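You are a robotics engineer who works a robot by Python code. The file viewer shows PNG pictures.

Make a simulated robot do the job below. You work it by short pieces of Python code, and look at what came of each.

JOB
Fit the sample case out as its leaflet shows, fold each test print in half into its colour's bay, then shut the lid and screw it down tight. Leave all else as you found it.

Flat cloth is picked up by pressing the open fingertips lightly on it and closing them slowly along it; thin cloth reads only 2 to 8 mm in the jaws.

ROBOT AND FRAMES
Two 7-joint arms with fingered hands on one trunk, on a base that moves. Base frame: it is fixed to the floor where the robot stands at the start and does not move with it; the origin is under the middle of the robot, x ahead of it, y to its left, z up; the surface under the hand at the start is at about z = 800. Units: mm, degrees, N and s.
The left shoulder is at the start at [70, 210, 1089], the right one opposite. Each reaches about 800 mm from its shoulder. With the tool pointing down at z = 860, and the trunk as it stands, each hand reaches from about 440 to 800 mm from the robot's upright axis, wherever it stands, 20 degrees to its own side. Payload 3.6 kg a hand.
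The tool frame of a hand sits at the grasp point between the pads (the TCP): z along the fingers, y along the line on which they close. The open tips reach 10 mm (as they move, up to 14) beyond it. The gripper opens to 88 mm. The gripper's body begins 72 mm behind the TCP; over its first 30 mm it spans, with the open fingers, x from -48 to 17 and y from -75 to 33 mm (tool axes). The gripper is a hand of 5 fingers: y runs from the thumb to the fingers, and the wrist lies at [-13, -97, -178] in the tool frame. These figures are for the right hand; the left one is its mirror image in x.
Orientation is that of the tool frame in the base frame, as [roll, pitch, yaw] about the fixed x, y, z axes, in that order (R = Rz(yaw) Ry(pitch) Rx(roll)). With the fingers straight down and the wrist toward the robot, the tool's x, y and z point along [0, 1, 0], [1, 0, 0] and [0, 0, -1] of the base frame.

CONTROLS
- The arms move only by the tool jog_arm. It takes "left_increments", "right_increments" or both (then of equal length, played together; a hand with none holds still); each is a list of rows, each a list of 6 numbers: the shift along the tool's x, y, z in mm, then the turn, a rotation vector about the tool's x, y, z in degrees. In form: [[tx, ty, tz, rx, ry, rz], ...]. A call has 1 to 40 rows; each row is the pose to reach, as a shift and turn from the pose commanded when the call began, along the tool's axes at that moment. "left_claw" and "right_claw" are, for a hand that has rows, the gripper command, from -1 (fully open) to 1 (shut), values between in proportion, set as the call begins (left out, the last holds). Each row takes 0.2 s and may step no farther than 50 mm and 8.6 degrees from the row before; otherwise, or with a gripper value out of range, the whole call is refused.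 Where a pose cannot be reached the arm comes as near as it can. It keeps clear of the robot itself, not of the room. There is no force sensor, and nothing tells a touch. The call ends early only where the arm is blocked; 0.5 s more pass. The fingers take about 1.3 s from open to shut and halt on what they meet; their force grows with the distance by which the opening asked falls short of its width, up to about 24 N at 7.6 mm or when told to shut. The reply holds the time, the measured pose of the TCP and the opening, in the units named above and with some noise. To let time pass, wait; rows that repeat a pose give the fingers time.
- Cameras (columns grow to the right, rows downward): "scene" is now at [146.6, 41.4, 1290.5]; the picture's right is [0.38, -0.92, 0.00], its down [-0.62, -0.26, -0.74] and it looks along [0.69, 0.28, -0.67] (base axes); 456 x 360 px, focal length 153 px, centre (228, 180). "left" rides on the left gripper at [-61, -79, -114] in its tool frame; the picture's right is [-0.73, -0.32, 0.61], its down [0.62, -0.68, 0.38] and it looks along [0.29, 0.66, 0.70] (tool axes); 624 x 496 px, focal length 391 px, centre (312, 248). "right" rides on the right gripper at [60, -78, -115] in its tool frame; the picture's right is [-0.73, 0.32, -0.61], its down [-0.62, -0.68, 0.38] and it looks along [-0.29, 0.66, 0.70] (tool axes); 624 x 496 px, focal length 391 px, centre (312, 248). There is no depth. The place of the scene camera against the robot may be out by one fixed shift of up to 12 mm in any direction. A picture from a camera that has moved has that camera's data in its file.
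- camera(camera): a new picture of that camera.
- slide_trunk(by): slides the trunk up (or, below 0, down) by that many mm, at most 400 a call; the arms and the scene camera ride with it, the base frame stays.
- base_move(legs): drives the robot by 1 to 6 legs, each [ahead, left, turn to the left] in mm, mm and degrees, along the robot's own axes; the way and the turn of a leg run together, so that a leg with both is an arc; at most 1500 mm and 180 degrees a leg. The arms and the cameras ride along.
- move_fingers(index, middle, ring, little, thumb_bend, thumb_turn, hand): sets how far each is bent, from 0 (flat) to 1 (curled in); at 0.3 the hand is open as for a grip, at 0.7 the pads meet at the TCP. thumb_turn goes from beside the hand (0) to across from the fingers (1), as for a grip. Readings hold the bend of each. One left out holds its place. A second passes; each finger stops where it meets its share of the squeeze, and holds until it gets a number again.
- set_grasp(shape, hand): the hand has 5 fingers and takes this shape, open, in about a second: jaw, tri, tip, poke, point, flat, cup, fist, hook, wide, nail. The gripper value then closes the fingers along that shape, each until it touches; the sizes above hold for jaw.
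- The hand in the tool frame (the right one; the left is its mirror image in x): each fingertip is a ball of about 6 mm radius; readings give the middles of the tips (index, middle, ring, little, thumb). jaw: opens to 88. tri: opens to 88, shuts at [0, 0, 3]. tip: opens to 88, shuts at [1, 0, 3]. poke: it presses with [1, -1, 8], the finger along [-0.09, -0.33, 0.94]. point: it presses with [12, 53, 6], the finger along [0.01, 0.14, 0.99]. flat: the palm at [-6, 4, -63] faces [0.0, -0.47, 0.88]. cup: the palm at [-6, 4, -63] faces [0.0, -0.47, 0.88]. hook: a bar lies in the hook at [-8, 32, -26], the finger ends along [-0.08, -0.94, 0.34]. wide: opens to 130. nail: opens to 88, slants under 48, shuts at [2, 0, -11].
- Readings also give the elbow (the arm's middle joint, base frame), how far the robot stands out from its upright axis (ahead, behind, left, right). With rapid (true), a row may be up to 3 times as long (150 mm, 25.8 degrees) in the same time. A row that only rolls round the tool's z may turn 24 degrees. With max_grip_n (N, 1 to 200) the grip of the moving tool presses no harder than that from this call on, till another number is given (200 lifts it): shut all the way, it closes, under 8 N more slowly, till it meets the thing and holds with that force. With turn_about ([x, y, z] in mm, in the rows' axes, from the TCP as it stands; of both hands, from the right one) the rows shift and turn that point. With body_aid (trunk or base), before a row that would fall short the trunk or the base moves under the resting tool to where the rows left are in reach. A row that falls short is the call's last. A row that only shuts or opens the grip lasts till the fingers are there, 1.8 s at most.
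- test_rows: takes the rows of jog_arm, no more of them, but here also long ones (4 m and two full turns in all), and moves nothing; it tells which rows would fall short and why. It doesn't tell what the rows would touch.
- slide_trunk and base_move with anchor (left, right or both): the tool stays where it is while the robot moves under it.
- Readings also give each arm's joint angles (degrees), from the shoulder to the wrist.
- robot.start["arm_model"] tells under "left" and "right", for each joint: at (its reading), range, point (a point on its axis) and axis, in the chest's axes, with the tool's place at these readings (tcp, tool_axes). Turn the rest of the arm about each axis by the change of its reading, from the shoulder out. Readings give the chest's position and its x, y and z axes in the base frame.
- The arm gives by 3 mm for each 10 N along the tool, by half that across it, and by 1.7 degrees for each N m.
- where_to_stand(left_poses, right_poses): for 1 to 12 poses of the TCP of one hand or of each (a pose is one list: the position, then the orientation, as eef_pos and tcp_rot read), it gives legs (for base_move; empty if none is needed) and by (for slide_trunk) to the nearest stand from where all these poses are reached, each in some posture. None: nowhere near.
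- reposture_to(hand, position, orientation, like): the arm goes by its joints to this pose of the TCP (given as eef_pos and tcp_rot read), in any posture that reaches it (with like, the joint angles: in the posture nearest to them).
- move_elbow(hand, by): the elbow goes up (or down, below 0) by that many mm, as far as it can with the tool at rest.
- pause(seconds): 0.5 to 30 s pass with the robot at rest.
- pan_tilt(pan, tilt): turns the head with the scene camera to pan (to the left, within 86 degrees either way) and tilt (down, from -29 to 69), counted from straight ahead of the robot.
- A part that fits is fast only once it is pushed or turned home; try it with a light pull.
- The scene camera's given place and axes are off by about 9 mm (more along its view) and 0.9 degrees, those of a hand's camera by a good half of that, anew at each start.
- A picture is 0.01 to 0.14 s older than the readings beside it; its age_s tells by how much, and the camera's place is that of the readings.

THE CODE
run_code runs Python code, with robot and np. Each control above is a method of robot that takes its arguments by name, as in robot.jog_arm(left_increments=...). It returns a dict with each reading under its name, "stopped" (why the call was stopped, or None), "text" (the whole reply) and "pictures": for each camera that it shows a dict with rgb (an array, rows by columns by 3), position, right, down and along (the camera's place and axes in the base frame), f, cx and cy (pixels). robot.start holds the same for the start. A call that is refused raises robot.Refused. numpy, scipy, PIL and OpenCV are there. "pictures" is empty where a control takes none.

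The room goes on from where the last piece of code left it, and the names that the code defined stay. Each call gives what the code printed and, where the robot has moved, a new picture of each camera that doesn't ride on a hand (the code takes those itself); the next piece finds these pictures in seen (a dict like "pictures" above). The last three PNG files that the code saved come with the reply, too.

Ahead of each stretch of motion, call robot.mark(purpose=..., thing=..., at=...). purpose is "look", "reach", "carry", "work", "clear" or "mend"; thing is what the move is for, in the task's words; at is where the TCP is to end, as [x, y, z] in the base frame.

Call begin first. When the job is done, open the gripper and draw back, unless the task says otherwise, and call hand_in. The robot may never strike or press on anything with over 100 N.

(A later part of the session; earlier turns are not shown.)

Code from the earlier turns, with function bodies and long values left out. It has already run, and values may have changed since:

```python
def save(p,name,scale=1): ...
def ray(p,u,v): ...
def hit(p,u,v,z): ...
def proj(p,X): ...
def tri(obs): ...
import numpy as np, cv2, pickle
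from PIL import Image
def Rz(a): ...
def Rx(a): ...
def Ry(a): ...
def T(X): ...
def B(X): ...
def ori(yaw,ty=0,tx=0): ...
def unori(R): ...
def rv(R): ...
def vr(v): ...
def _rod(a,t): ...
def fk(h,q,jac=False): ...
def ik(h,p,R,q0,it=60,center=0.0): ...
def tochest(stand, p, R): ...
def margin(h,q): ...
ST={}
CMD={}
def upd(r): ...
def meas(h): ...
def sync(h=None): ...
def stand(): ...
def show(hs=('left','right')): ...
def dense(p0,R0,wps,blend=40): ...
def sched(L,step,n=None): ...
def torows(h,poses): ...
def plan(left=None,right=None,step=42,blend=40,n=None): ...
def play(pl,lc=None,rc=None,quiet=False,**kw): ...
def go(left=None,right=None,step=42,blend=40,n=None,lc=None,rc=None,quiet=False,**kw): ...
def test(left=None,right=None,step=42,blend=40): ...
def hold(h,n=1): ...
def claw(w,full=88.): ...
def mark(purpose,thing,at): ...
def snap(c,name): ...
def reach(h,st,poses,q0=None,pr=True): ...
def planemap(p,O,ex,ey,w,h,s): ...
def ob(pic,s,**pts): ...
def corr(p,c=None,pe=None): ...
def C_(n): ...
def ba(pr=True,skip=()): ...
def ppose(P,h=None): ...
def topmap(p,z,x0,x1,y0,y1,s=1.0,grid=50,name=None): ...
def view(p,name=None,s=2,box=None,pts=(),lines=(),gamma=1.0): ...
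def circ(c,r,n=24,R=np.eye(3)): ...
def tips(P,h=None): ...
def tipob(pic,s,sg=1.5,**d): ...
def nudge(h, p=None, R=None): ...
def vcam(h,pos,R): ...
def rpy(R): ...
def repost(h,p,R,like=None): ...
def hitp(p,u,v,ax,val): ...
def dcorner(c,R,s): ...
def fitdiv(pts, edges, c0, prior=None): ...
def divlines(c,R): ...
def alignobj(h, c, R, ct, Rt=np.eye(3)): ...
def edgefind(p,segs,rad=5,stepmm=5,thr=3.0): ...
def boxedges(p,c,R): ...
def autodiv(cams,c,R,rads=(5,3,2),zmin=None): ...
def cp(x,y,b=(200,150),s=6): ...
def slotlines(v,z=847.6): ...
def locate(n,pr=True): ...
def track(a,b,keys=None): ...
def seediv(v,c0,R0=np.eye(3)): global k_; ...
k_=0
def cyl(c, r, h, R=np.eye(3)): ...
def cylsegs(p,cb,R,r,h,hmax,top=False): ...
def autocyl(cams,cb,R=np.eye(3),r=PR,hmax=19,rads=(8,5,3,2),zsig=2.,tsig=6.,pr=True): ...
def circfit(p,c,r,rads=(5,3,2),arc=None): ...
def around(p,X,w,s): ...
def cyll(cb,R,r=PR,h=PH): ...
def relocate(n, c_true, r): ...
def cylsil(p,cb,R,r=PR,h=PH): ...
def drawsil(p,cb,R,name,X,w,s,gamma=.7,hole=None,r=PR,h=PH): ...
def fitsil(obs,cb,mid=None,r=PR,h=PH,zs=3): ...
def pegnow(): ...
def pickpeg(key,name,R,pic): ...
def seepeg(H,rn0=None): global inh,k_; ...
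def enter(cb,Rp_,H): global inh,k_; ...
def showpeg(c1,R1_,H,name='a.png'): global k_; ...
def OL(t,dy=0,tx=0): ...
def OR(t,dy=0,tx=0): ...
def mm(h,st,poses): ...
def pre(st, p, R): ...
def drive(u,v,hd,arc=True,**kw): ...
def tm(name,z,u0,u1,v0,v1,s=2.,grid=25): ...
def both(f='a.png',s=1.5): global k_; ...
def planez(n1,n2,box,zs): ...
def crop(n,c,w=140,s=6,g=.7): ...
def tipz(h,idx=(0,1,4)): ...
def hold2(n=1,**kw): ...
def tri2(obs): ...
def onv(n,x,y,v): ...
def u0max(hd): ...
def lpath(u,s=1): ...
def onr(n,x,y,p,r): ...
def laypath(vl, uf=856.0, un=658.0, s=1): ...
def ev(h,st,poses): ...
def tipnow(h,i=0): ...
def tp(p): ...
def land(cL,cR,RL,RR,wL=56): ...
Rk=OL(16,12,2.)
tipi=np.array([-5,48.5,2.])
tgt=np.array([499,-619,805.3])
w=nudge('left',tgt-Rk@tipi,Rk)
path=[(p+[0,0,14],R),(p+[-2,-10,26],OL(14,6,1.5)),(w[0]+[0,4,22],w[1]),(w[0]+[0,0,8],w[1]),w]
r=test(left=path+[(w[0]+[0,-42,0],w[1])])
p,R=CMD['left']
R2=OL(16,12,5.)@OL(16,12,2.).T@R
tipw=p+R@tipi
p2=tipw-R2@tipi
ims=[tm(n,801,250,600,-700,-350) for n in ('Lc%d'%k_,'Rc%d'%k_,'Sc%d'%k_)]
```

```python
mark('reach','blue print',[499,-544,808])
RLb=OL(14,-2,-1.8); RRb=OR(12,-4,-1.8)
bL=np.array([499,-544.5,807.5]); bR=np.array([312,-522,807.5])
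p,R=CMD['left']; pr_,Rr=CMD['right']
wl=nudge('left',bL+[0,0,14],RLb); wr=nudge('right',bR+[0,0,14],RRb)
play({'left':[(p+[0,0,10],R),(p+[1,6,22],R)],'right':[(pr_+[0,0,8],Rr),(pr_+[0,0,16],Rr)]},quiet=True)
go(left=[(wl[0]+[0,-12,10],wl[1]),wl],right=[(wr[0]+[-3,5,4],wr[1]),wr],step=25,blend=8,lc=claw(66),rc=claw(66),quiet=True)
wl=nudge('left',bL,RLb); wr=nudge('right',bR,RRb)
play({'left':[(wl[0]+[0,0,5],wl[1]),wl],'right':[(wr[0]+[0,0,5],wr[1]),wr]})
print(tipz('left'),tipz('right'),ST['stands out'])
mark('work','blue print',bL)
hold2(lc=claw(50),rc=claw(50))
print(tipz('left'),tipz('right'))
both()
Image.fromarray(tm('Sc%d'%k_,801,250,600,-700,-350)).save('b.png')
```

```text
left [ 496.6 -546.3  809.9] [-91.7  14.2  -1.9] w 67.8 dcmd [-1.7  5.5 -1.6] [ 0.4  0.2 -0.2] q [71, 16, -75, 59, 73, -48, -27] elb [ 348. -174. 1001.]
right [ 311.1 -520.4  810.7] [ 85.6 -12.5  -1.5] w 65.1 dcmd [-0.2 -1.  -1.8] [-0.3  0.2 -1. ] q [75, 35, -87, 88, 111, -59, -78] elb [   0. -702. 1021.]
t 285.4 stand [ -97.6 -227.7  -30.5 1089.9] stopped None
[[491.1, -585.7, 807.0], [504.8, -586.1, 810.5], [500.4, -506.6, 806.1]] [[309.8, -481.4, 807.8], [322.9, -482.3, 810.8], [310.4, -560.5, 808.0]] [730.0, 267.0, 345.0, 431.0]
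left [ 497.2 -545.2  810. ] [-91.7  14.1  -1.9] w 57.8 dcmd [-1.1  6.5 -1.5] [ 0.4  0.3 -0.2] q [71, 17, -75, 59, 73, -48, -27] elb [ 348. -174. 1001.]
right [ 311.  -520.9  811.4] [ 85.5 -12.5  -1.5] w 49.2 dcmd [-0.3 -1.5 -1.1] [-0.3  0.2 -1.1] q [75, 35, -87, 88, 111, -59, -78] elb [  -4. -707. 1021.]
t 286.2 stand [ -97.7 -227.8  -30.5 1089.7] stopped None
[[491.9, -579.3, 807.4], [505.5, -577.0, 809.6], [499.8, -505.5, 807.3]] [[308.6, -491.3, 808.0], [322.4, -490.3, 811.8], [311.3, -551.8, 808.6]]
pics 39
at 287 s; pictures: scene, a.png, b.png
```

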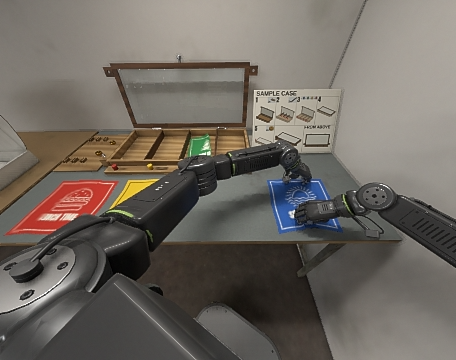

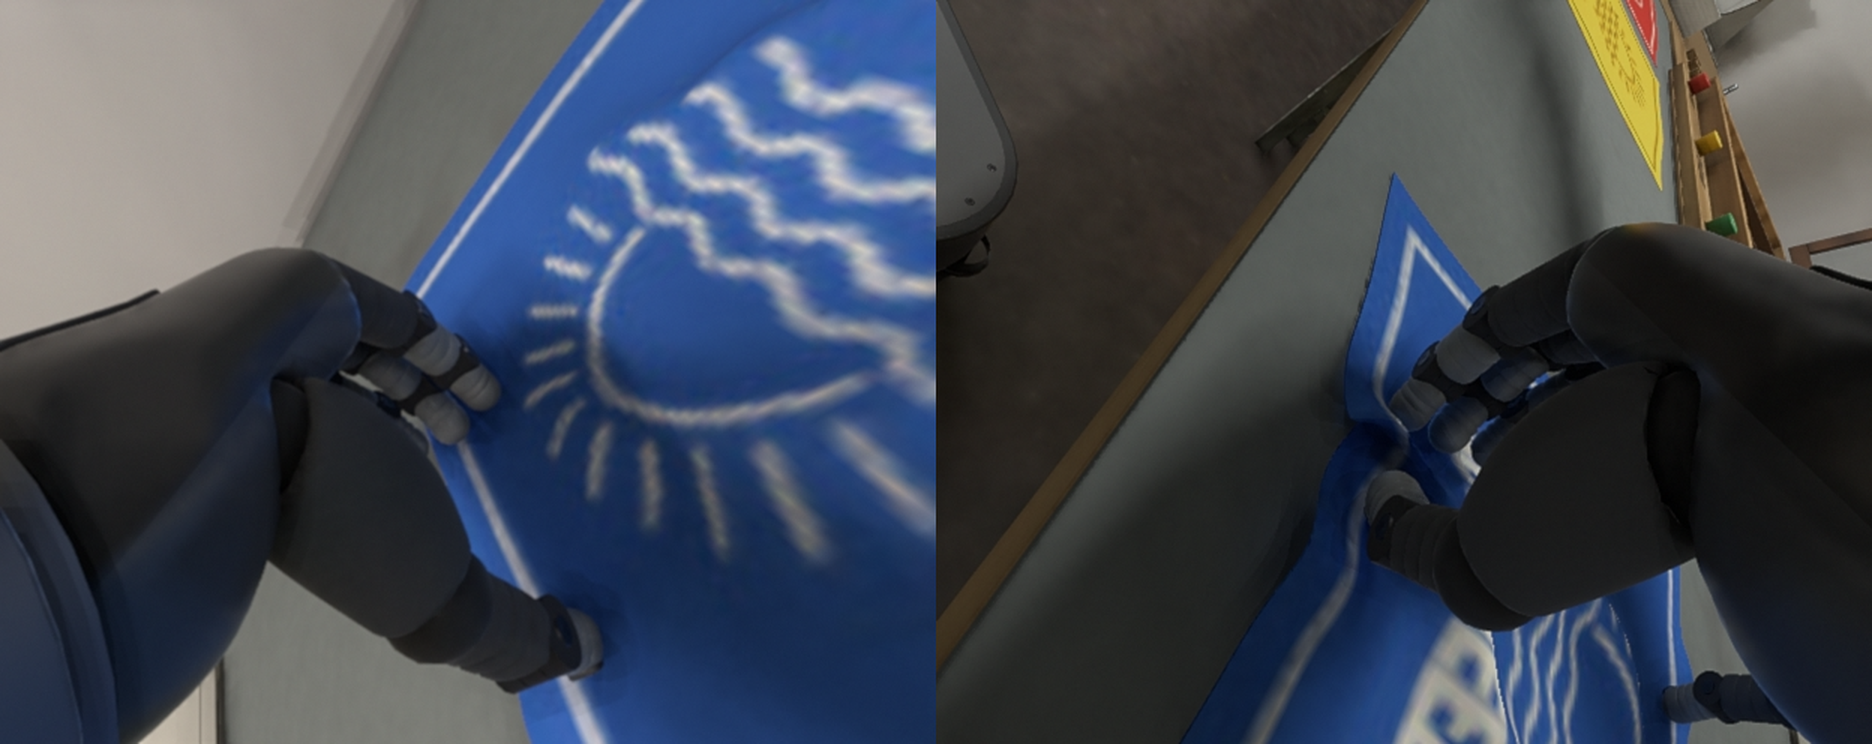

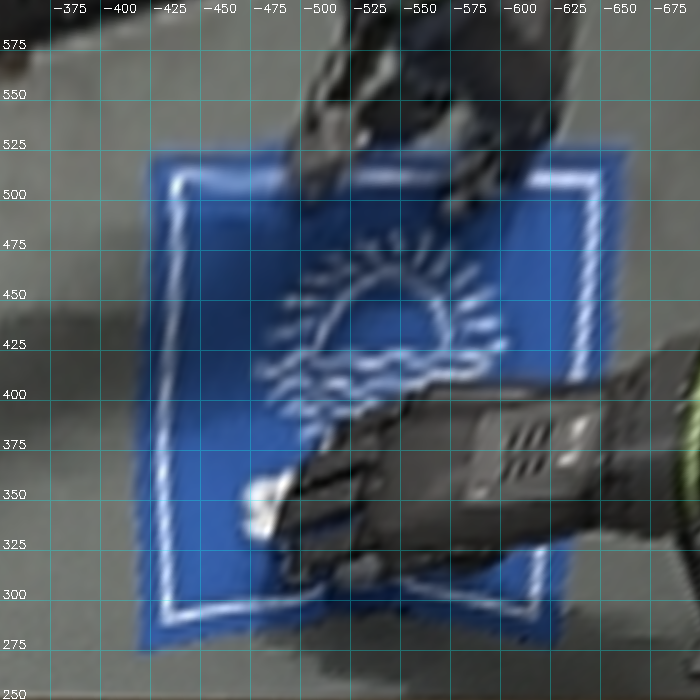

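```python
print(ST['left_fingertips'],ST['right_fingertips'],ST['left_width'],ST['right_width'])
play({'right':[CMD['right']]*2},rc=1)
print(ST['left_fingertips'],ST['right_fingertips'])
print(tipz('left'),tipz('right'))
both()
Image.fromarray(tm('Sc%d'%k_,801,250,600,-700,-350)).save('b.png')
```

```text
[[-4.8, 34.1, 2.6], [8.9, 31.4, 3.7], [22.9, 31.3, 1.0], [35.7, 29.6, -9.1], [0.7, -39.9, 1.6]] [[5.3, 29.3, 3.1], [-8.9, 31.4, 2.4], [-22.2, 30.7, 1.0], [-34.8, 31.2, -9.6], [-2.1, -30.8, 2.5]] 57.8 49.2
right [ 309.3 -520.8  810.4] [ 85.6 -12.5  -1.8] w 43.1 dcmd [-2.  -1.3 -2.1] [-0.1  0.2 -0.9] q [75, 35, -86, 88, 111, -59, -78] elb [  -2. -705. 1021.]
t 289.8 stand [ -98.9 -227.3  -30.5 1089. ] stopped None
[[-5.0, 31.4, 2.4], [9.7, 30.9, 3.3], [23.4, 31.3, 1.1], [35.6, 32.6, -10.2], [0.7, -34.0, 2.0]] [[5.3, 29.3, 3.1], [-9.0, 19.7, 3.7], [-22.9, 17.9, -0.1], [-36.0, 21.7, -10.2], [-0.6, -34.2, 1.8]]
[[491.4, -577.6, 807.8], [505.9, -577.6, 810.5], [499.6, -512.4, 807.7]] [[306.8, -491.1, 807.1], [320.2, -501.7, 809.3], [307.8, -554.9, 807.7]]
pics 40
at 290 s; pictures: scene, a.png, b.png
```

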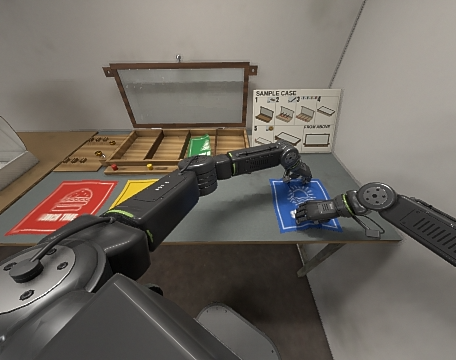

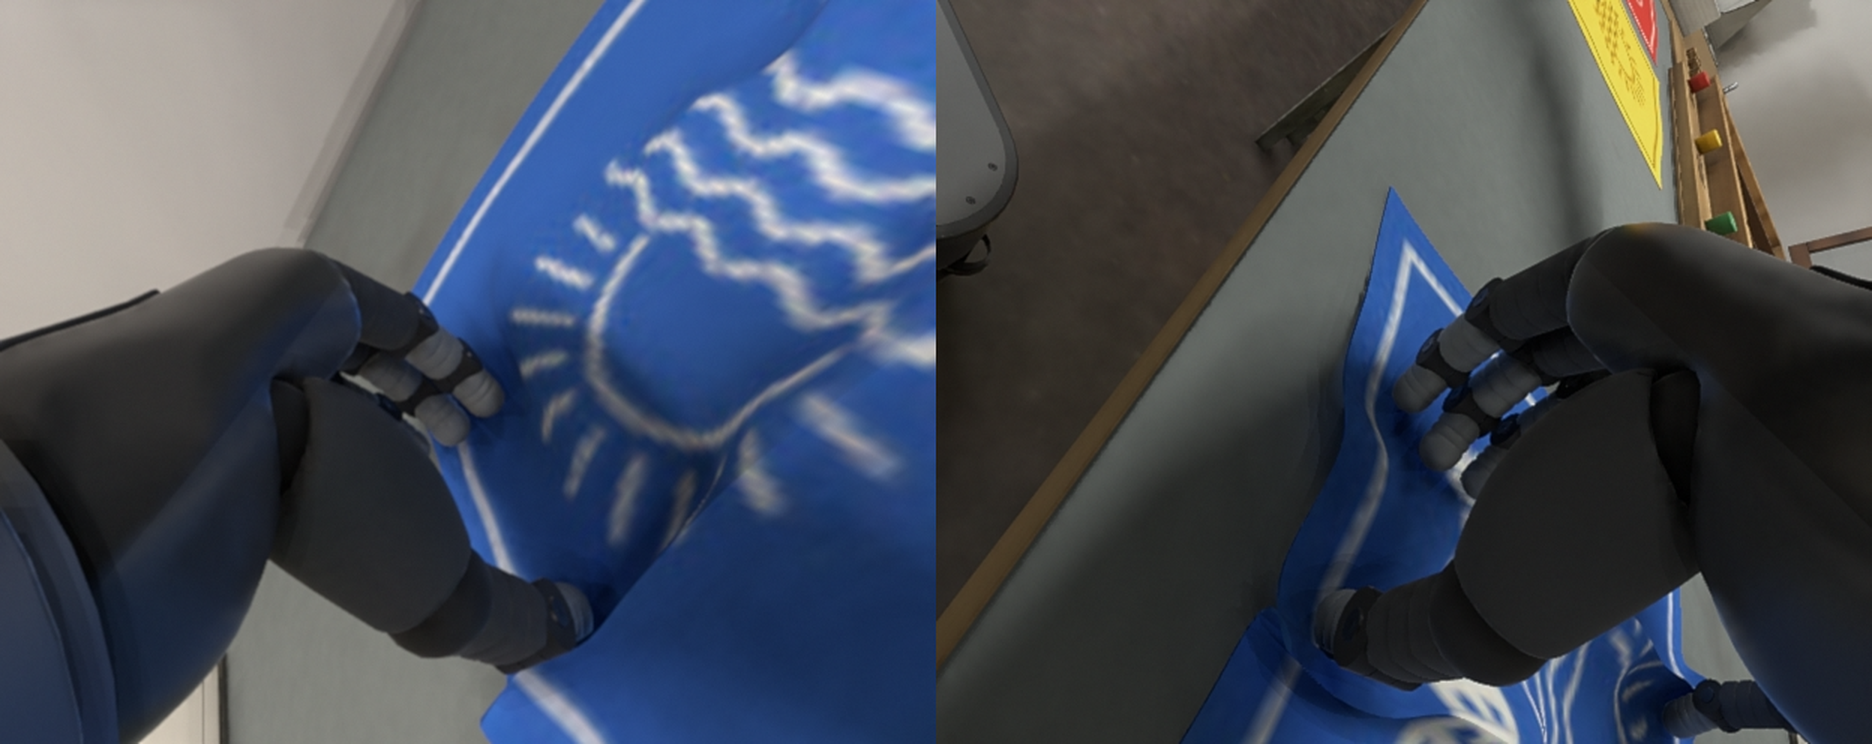

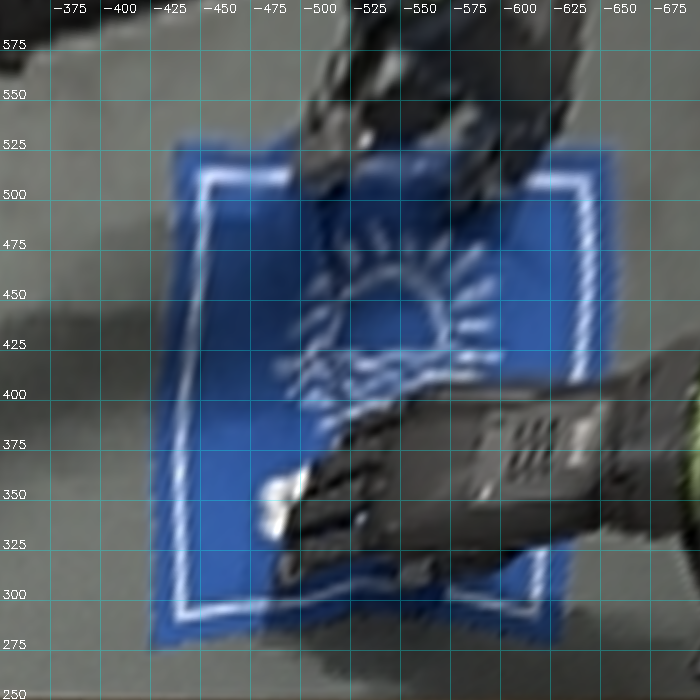

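```python
print(ST['left_fingertips'],ST['right_fingertips'],ST['left_width'],ST['right_width'])
pl,Rl=CMD['left']; pr_,Rr=CMD['right']
play({'left':[(pl+[0,0,z],Rl) for z in (.8,1.4,1.4,1.4)],'right':[(pr_+[0,0,z],Rr) for z in (1,2,2,2)]})
print(ST['left_fingertips'],ST['right_fingertips'])
print(tipz('left'),tipz('right'))
both()
Image.fromarray(tm('Sc%d'%k_,801,250,600,-700,-350)).save('b.png')
```

```text
[[-5.0, 31.4, 2.4], [9.7, 30.9, 3.3], [23.4, 31.3, 1.1], [35.6, 32.6, -10.2], [0.7, -34.0, 2.0]] [[5.3, 29.3, 3.1], [-9.0, 19.7, 3.7], [-22.9, 17.9, -0.1], [-36.0, 21.7, -10.2], [-0.6, -34.2, 1.8]] 51.5 43.1
left [ 497.6 -545.8  811.4] [-92.   14.2  -1.6] w 52.3 dcmd [-0.7  6.  -1.5] [ 0.7  0.2 -0.4] q [72, 16, -75, 59, 73, -48, -28] elb [ 347. -178. 1003.]
right [ 311.2 -520.   810.3] [ 85.6 -12.4  -1.8] w 20.2 dcmd [-0.  -0.6 -4.2] [-0.1  0.3 -0.9] q [75, 35, -86, 88, 111, -59, -78] elb [  -2. -706. 1019.]
t 291.1 stand [ -98.4 -227.2  -30.5 1089. ] stopped None
[[-5.0, 31.4, 2.4], [9.7, 30.9, 3.3], [23.4, 31.3, 1.1], [35.6, 32.6, -10.2], [-0.5, -33.7, 3.1]] [[5.5, 24.2, 3.1], [-9.3, -1.8, 2.1], [-23.1, 7.6, 0.5], [-35.6, 7.9, -9.9], [0.0, -18.1, 1.0]]
[[492.0, -577.0, 808.7], [506.5, -577.1, 811.4], [499.3, -512.2, 807.4]] [[308.2, -495.4, 806.8], [320.6, -522.5, 810.2], [310.2, -538.1, 808.8]]
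pics 41
at 292 s; pictures: scene, a.png, b.png
```

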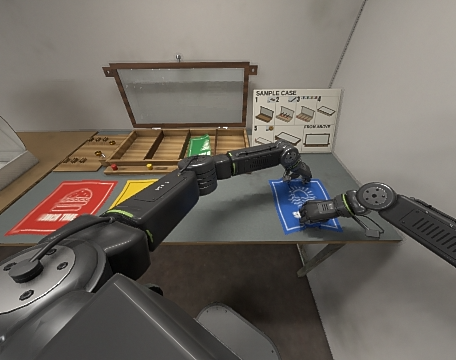

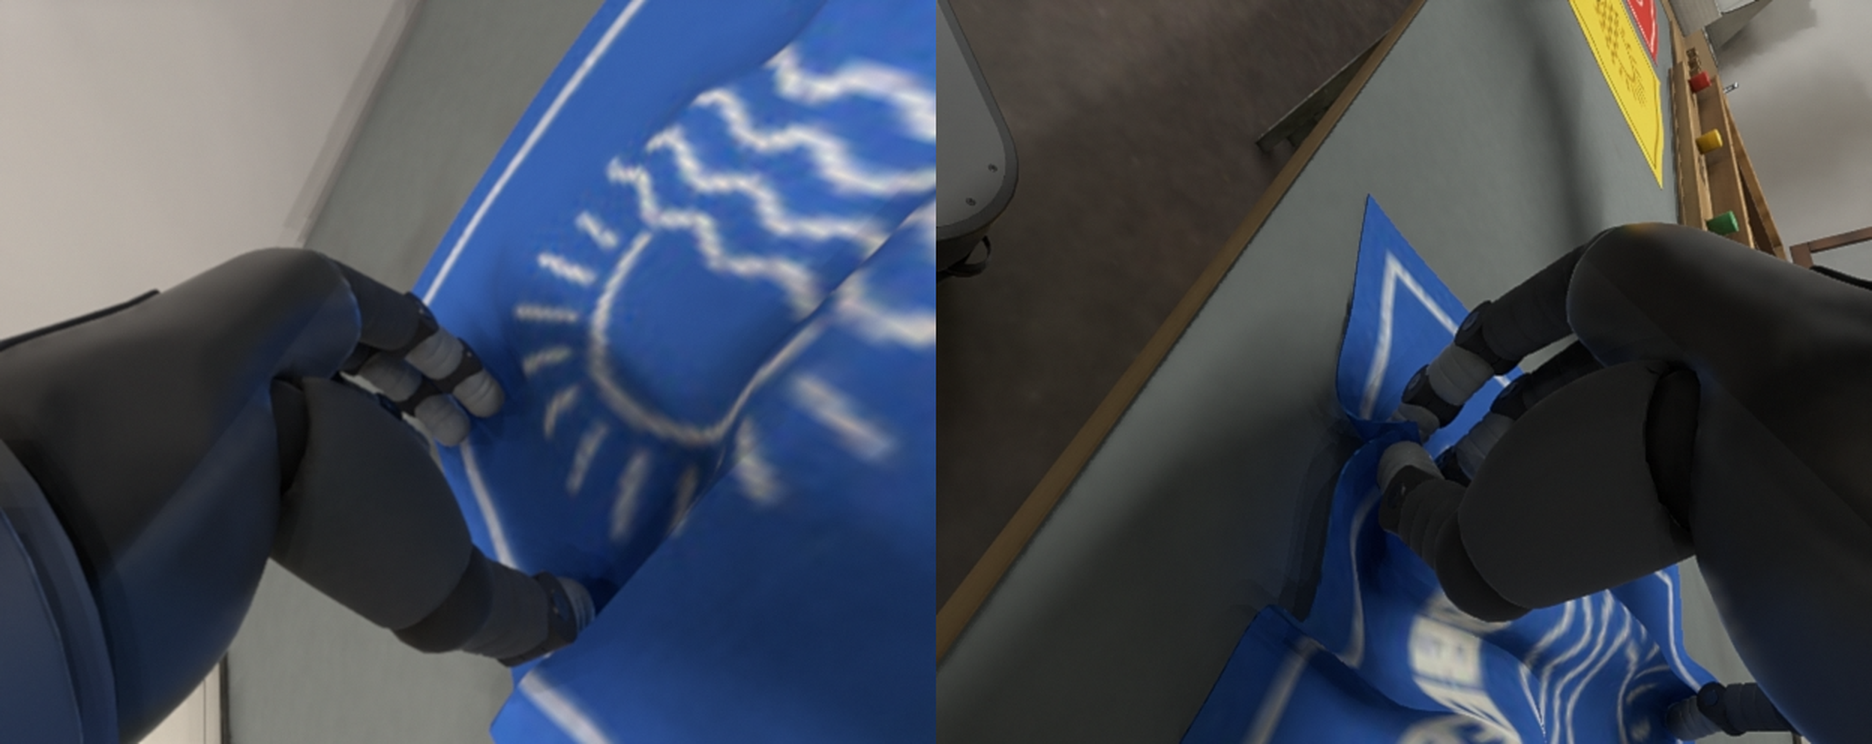

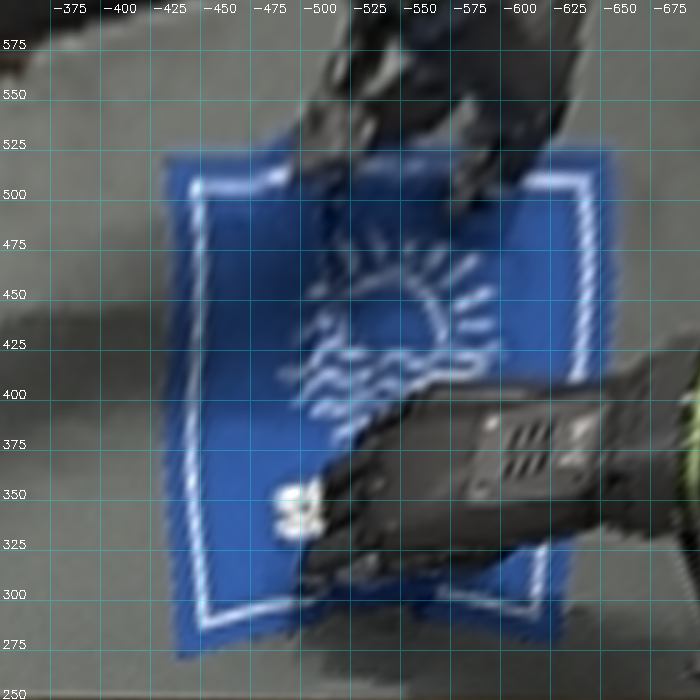

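```python
mark('mend','blue print',[305,-445,809])
pl,Rl=CMD['left']; pr_,Rr=CMD['right']
play({'left':[(pl+[0,0,z],Rl) for z in (7,16,24)],'right':[(pr_+[0,0,z],Rr) for z in (3,8,20)]},lc=claw(60),rc=claw(36),quiet=True)
RL1=OL(12,0,-5); RR1=OR(10,0,4)
th=np.array([0,-50.5,.8]); ix=np.array([5,49,2.])
gl=np.array([497,-446,805.6])-RL1@th; gr=np.array([300,-451,805.3])-RR1@ix
wl=nudge('left',gl+[0,0,12],RL1); wr=nudge('right',gr+[0,0,12],RR1)
go(left=[(wl[0]+[0,-10,16],wl[1]),wl],right=[(wr[0]+[0,-5,16],wr[1]),wr],step=20,blend=8,lc=-1,rc=-1)
print(tipz('left'),tipz('right'))
both()
Image.fromarray(tm('Sc%d'%k_,801,250,600,-700,-350)).save('b.png')
```

```text
left [ 495.9 -495.5  823.1] [-90.   12.2  -4.8] w 85.6 dcmd [-1.3  7.6 -4.2] [ 0.4  0.2 -0.3] q [70, 29, -74, 74, 75, -47, -22] elb [ 360. -108. 1001.]
right [ 306.2 -498.9  824.9] [90.3 -9.7  3.6] w 84.5 dcmd [ 2.4 -0.2 -2.6] [ 0.3  0.6 -0.6] q [79, 32, -88, 91, 108, -64, -72] elb [  18. -699. 1031.]
t 294.1 stand [ -96.1 -227.1  -30.5 1088.2] stopped None
[[490.7, -545.0, 824.1], [504.5, -545.3, 825.3], [496.3, -445.5, 818.1]] [[301.8, -448.9, 818.9], [316.1, -449.1, 820.9], [306.4, -549.1, 827.3]]
pics 42
at 294 s; pictures: scene, a.png, b.png
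```

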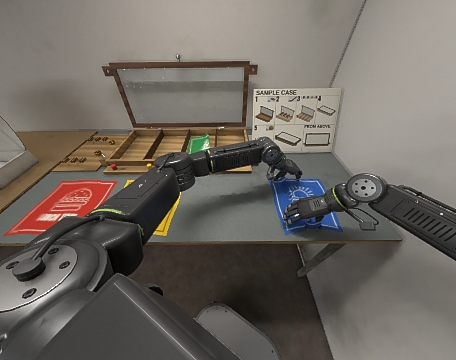

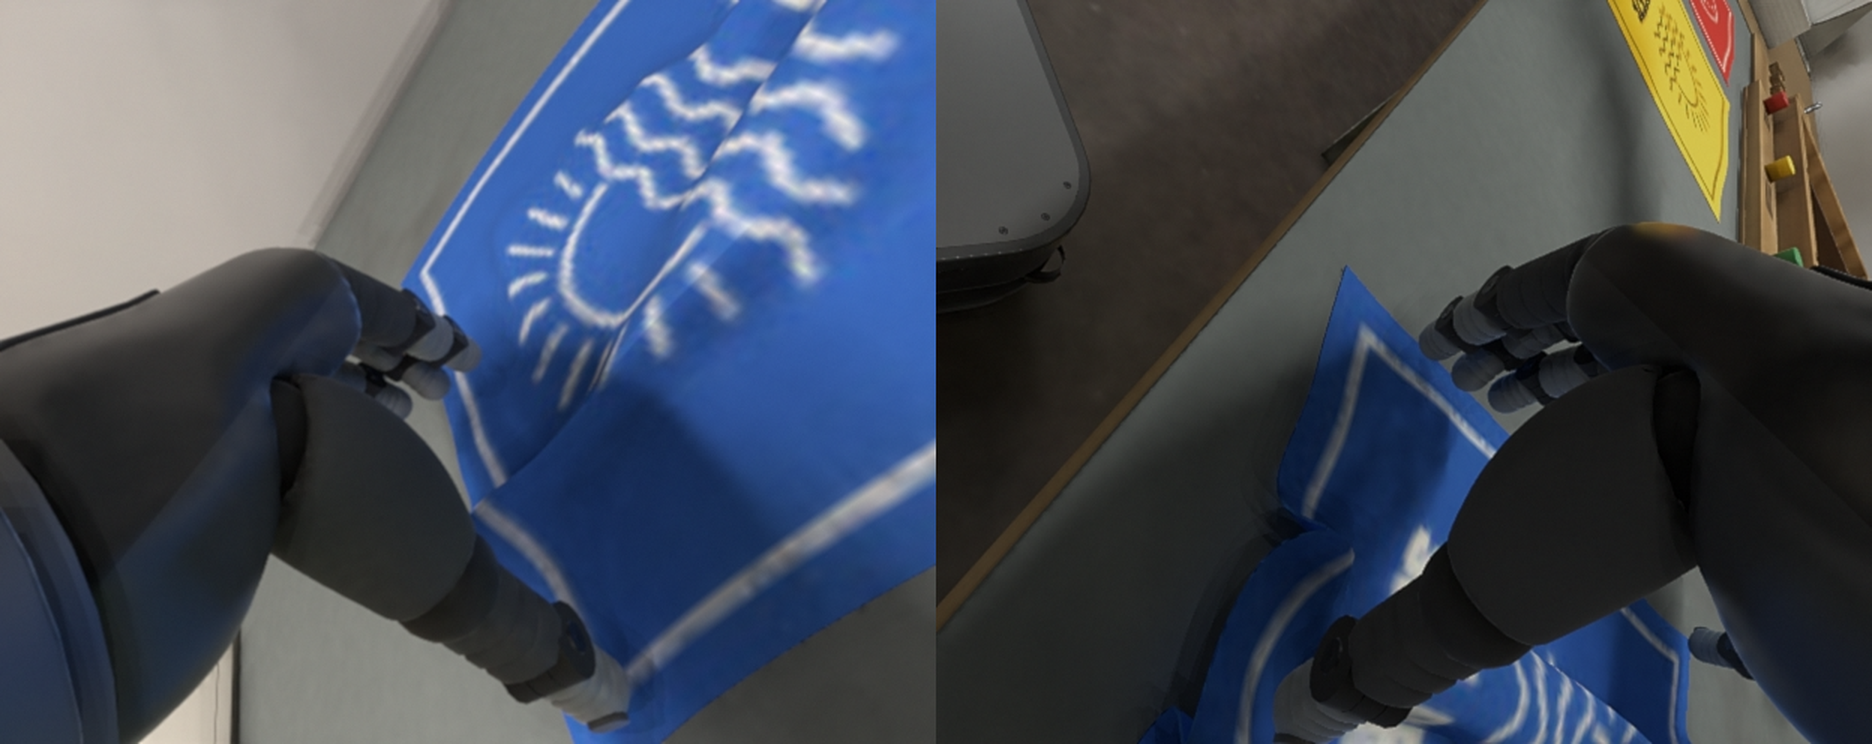

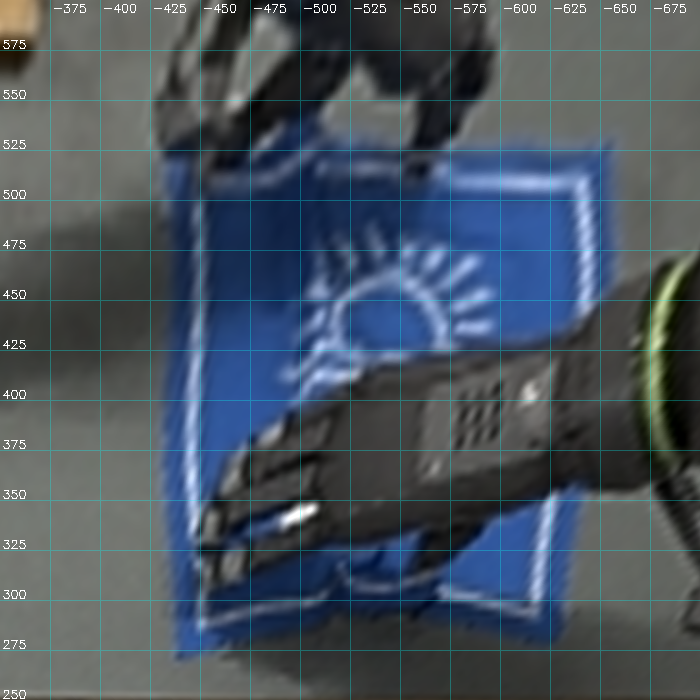

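```python
RR1=OR(10,0,5.5)
gl=np.array([497,-447,805.2])-RL1@th; gr=np.array([300,-452,804.9])-RR1@ix
wl=nudge('left',gl,RL1); wr=nudge('right',gr,RR1)
n=10
play({'left':[(wl[0]+[0,0,5],wl[1]),wl,wl]+[(wl[0]+[0,36*(k+1)/n,0],wl[1]) for k in range(n)],'right':[(wr[0]+[0,0,5],wr[1]),wr,wr]+[(wr[0]+[0,68*(k+1)/n,0],wr[1]) for k in range(n)]})
print(tipz('left'),tipz('right'))
both()
Image.fromarray(tm('Sc%d'%k_,801,250,600,-700,-350)).save('b.png')
```

```text
left [ 496.3 -462.6  812.5] [-90.   12.1  -5. ] w 83.9 dcmd [-0.8  6.2 -2. ] [ 0.4  0.1 -0.3] q [67, 34, -73, 80, 75, -46, -23] elb [360. -79. 994.]
right [ 302.7 -435.4  813.1] [ 90.  -10.5   5.1] w 86.5 dcmd [ 1.3 -3.1 -1.9] [ 0.7  0.1 -0.5] q [79, 26, -92, 97, 100, -57, -59] elb [  41. -681. 1034.]
t 297.2 stand [ -98.  -228.1  -30.5 1089.2] stopped None
[[491.1, -512.1, 813.6], [504.9, -512.4, 814.9], [497.4, -411.0, 807.7]] [[299.4, -388.6, 804.9], [314.5, -389.6, 807.1], [302.4, -485.6, 816.8]]
pics 43
at 297 s; pictures: scene, a.png, b.png
```

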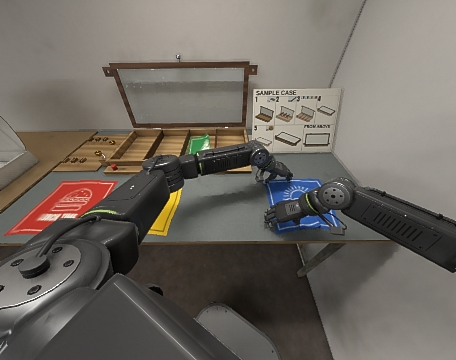

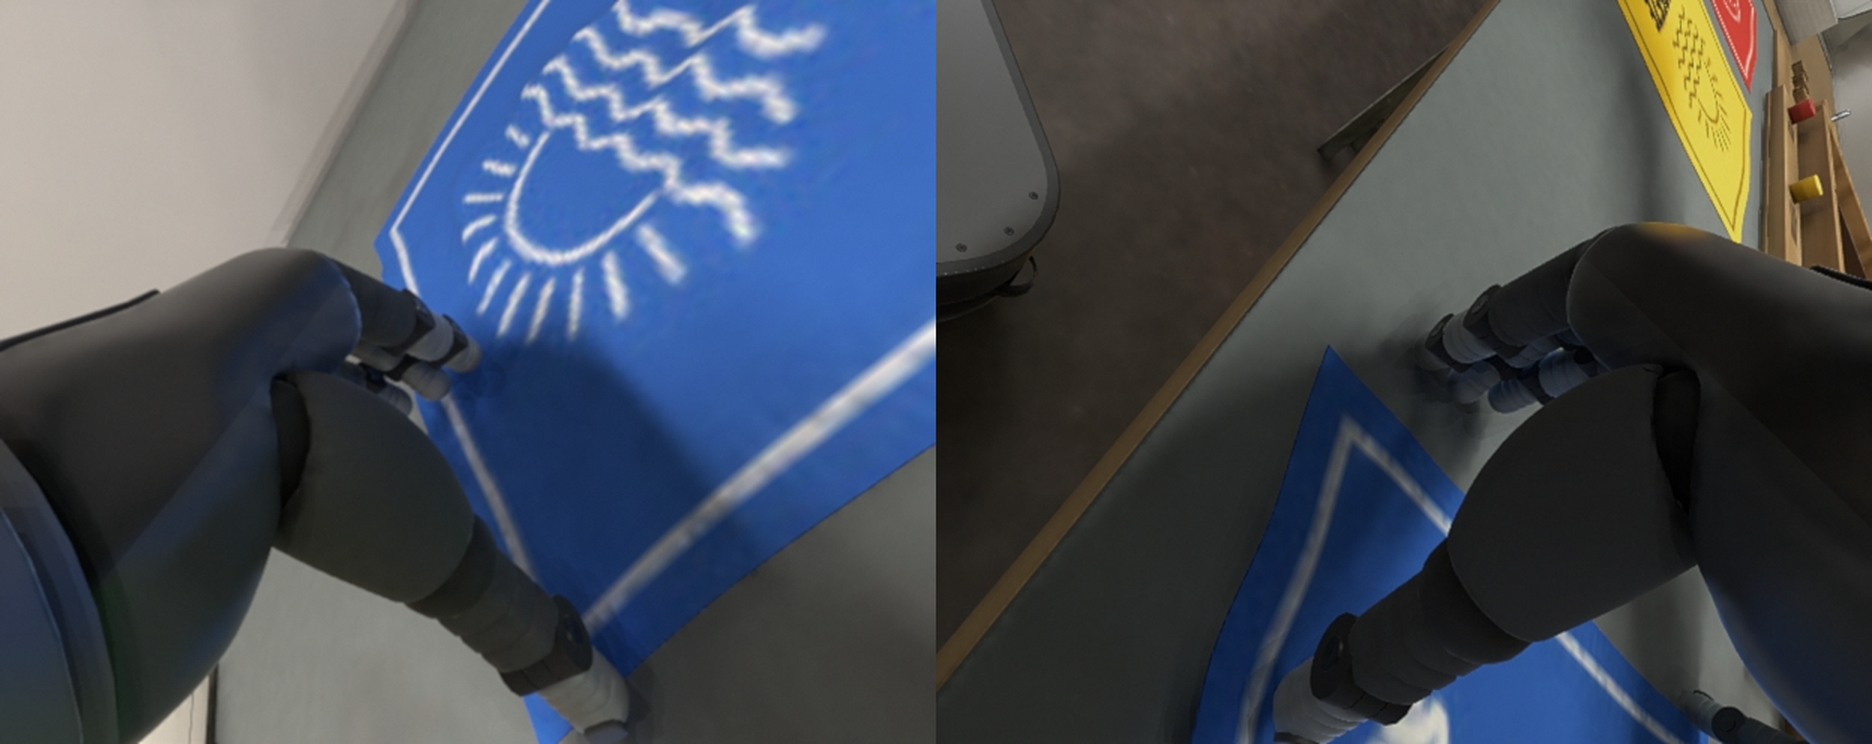

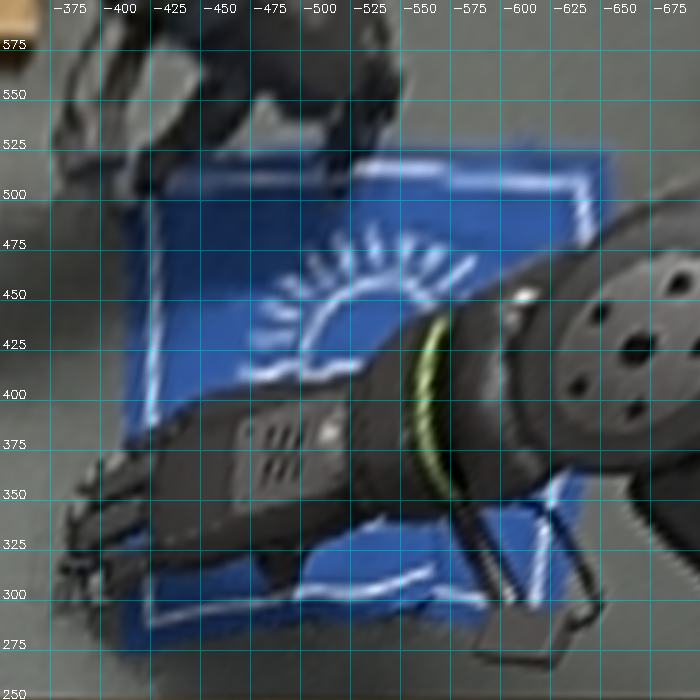

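```python
mark('reach','blue print',[305,-548,809])
pl,Rl=CMD['left']; pr_,Rr=CMD['right']
RLb=OL(12,0,1.); RRb=OR(12,-2,1.)
wl=nudge('left',np.array([499,-519,835.]),RLb); wr=nudge('right',np.array([308,-546,840.]),RRb)
go(left=[(pl+[0,-4,18],Rl),wl],right=[(pr_+[0,-6,24],Rr),wr],step=28,blend=10)
for h in ('left','right'): upd(robot.move_fingers(thumb_bend=.6,hand=h))
print(ST['left_fingertips'],ST['right_fingertips'],ST['left_bend'],ST['stands out'])
both()
ims=[tm(n,801,250,600,-700,-375) for n in ('Lc%d'%k_,'Rc%d'%k_)]
Image.fromarray(np.hstack(ims)).save('b.png')
```

```text
left [ 497.9 -518.5  834.6] [-89.9  11.6   1.2] w 83.9 dcmd [-1.9  6.7 -2.4] [ 0.6  0.5 -0.1] q [74, 21, -75, 65, 74, -54, -22] elb [ 359. -152. 1011.]
right [ 304.8 -544.4  837.7] [ 88.  -11.6   1.5] w 87.3 dcmd [-1.9 -1.5 -4.2] [ 0.2  0.6 -0.6] q [78, 37, -85, 89, 111, -65, -78] elb [  -4. -710. 1036.]
t 298.9 stand [ -95.6 -228.1  -30.5 1088. ] stopped None
[[-4.9, 49.5, 2.1], [8.9, 50.0, 3.7], [23.0, 50.0, 0.4], [35.7, 47.4, -16.2], [-5.1, -17.8, 2.8]] [[4.6, 48.2, 3.3], [-9.4, 49.9, 3.4], [-23.2, 49.8, 0.6], [-36.1, 47.8, -16.8], [5.1, -18.9, 2.7]] [0.31, 0.3, 0.3, 0.32, 0.59, 0.97] [725.0, 267.0, 369.0, 440.0]
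pics 44
at 301 s; pictures: scene, a.png, b.png
```

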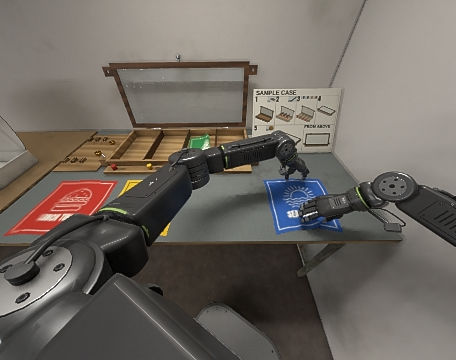

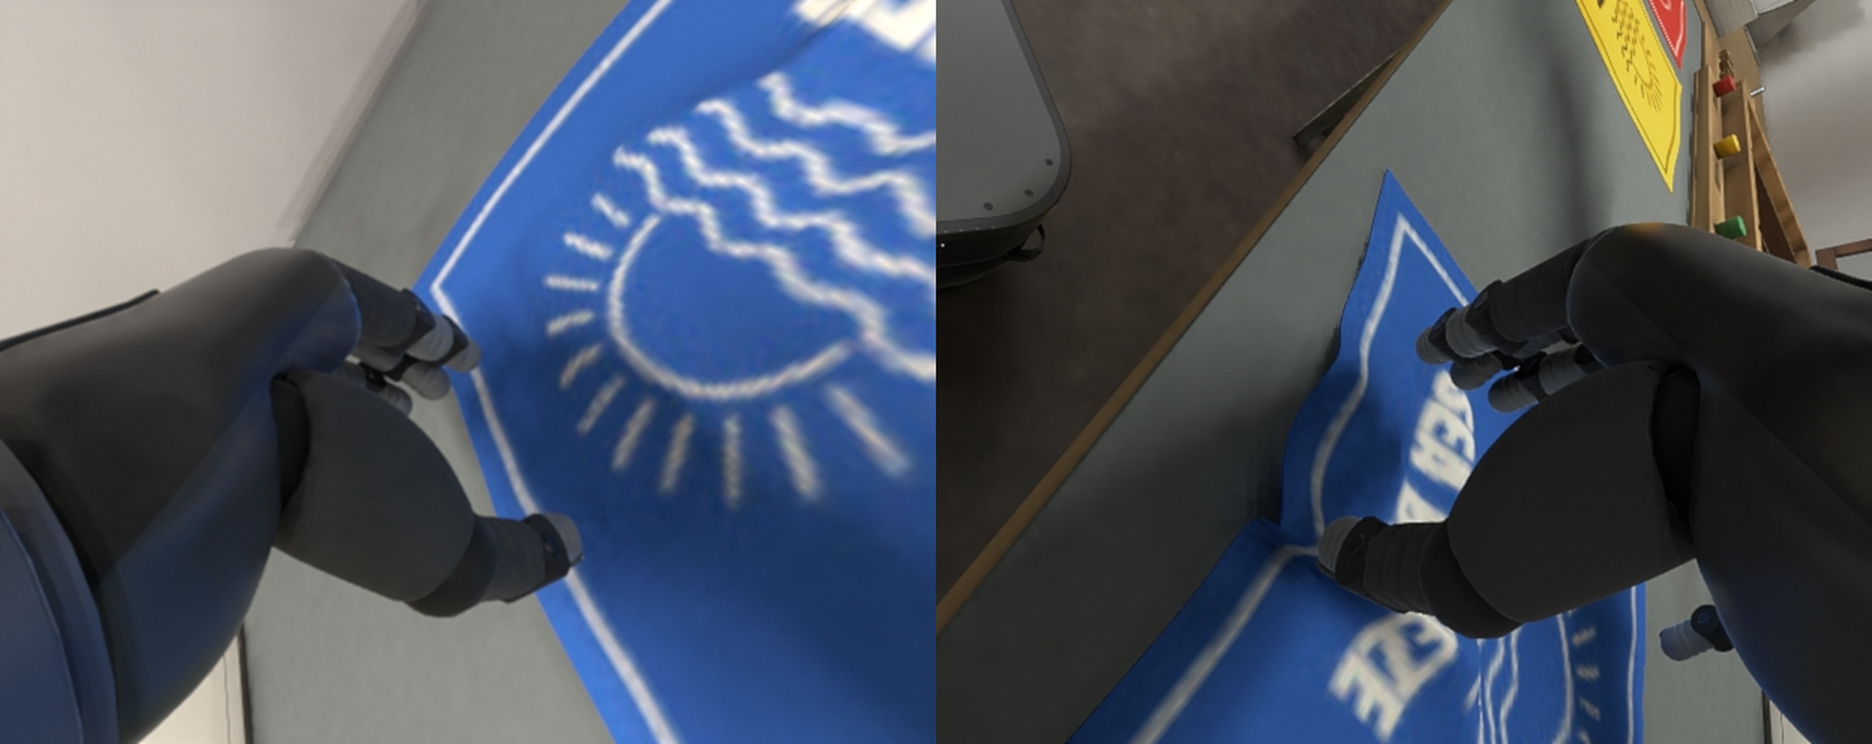

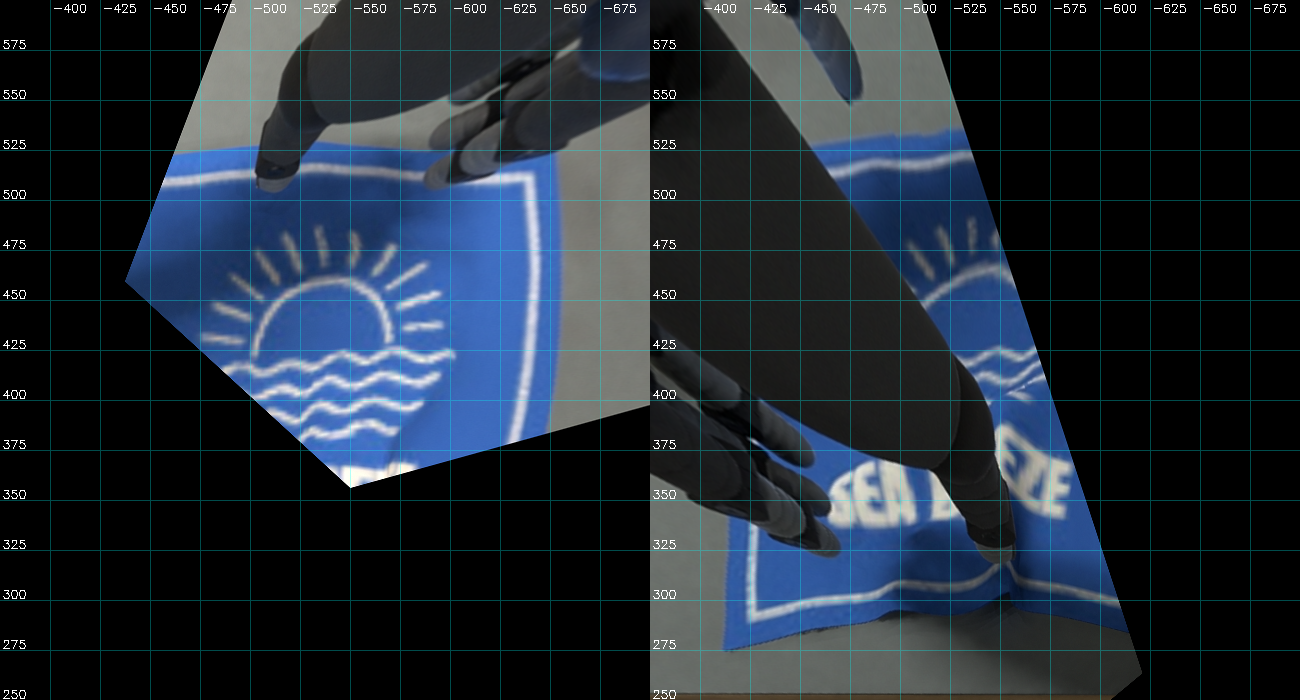

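```python
RR1=OR(10,-6,-6)
gr=np.array([301,-613,805.0])-RR1@th
reach('right',stand(),[(gr+[0,0,25],RR1),(gr,RR1),(gr+[0,-34,0],RR1)])
print('wrist',gr+[0,-34,0]+RR1@[-13,-97,-178],'cam',gr+[0,-34,0]+RR1@[60,-78,-115])
Image.fromarray(tm('Sc43',801,250,400,-675,-500,s=4)).save('a.png')
Image.fromarray(tm('Sc44',801,250,400,-675,-500,s=4)).save('b.png')
```

```text
[ 305. -563.  836.] [ 84. -10.  -6.] q [74, 38, -82, 83, 119, -68, -84] e 0.0 0.0 m 13 elb [ -12. -716. 1022.]
   [ 305. -563.  811.] [ 84. -10.  -6.] q [71, 37, -81, 81, 117, -67, -86] e 0.0 0.0 m 14 elb [ -12. -712. 1008.]
   [ 305. -597.  811.] [ 84. -10.  -6.] q [72, 38, -81, 75, 120, -70, -91] e 0.0 0.0 m 11 elb [ -14. -714. 1013.]
wrist [ 277.08 -709.78  977.59] cam [ 218.72 -678.02  905.17]
at 301 s; pictures: a.png, b.png
```

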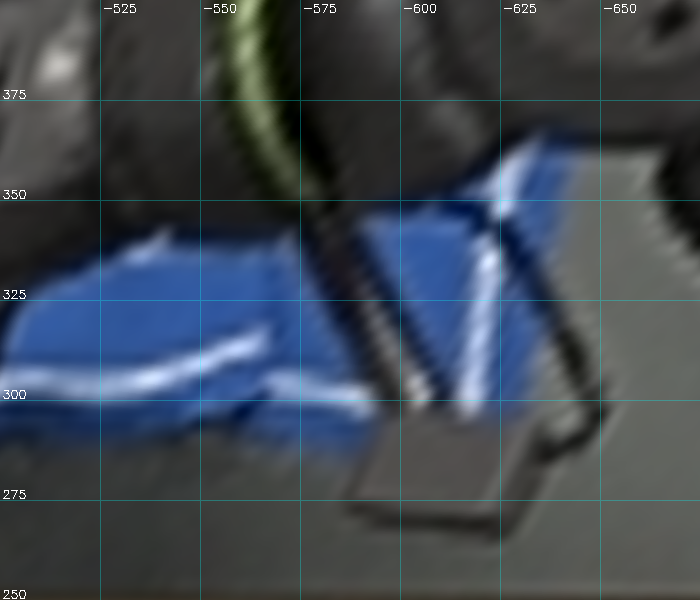

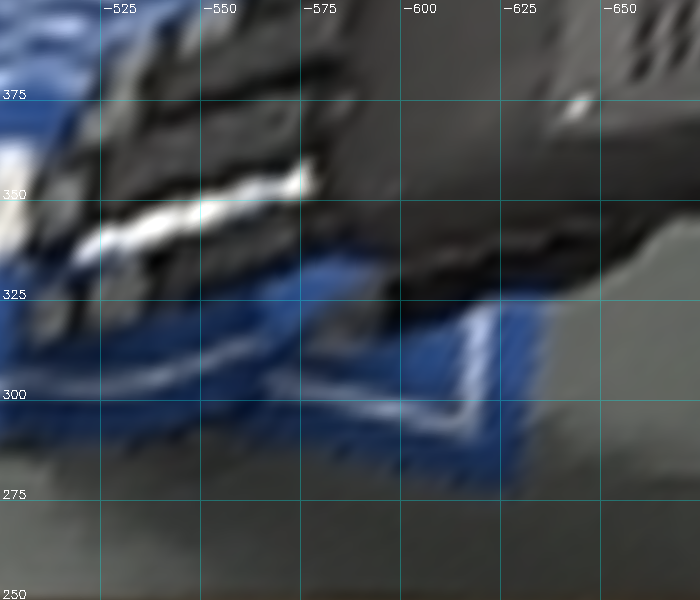

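```python
mark('mend','blue print',[305,-597,811])
RR1=OR(10,-6,-8)
gr=np.array([301,-612,805.3])-RR1@th
wr=nudge('right',gr+[0,0,16],RR1)
go(right=[(wr[0]+[0,4,12],wr[1]),wr],step=15,blend=6,rc=-1,quiet=True); print(tipz('right'))
wr=nudge('right',gr,RR1)
n=7
play({'right':[(wr[0]+[0,0,6],wr[1]),wr,wr]+[(wr[0]+[1*(k+1)/n,-34*(k+1)/n,0],wr[1]) for k in range(n)]})
print(tipz('right'),ST['stands out'])
both()
ims=[tm(n,801,250,600,-700,-375) for n in ('Lc%d'%k_,'Rc%d'%k_,'Sc%d'%k_)]
Image.fromarray(np.hstack(ims)).resize((1560,560)).save('b.png')
```

```text
[[306.1, -515.1, 831.1], [319.5, -514.7, 832.3], [303.3, -612.7, 820.6]]
right [ 305.4 -594.6  813.2] [83.7 -9.8 -7.8] w 85.4 dcmd [-0.9 -1.1 -4.7] [ 0.   0.7 -0.8] q [72, 38, -81, 75, 122, -71, -92] elb [ -16. -714. 1010.]
t 305.1 stand [ -97.3 -227.4  -30.5 1087.8] stopped None
[[305.6, -546.2, 815.6], [319.0, -545.9, 816.8], [301.3, -646.5, 806.1]] [725.0, 267.0, 369.0, 446.0]
pics 45
at 305 s; pictures: scene, a.png, b.png
```

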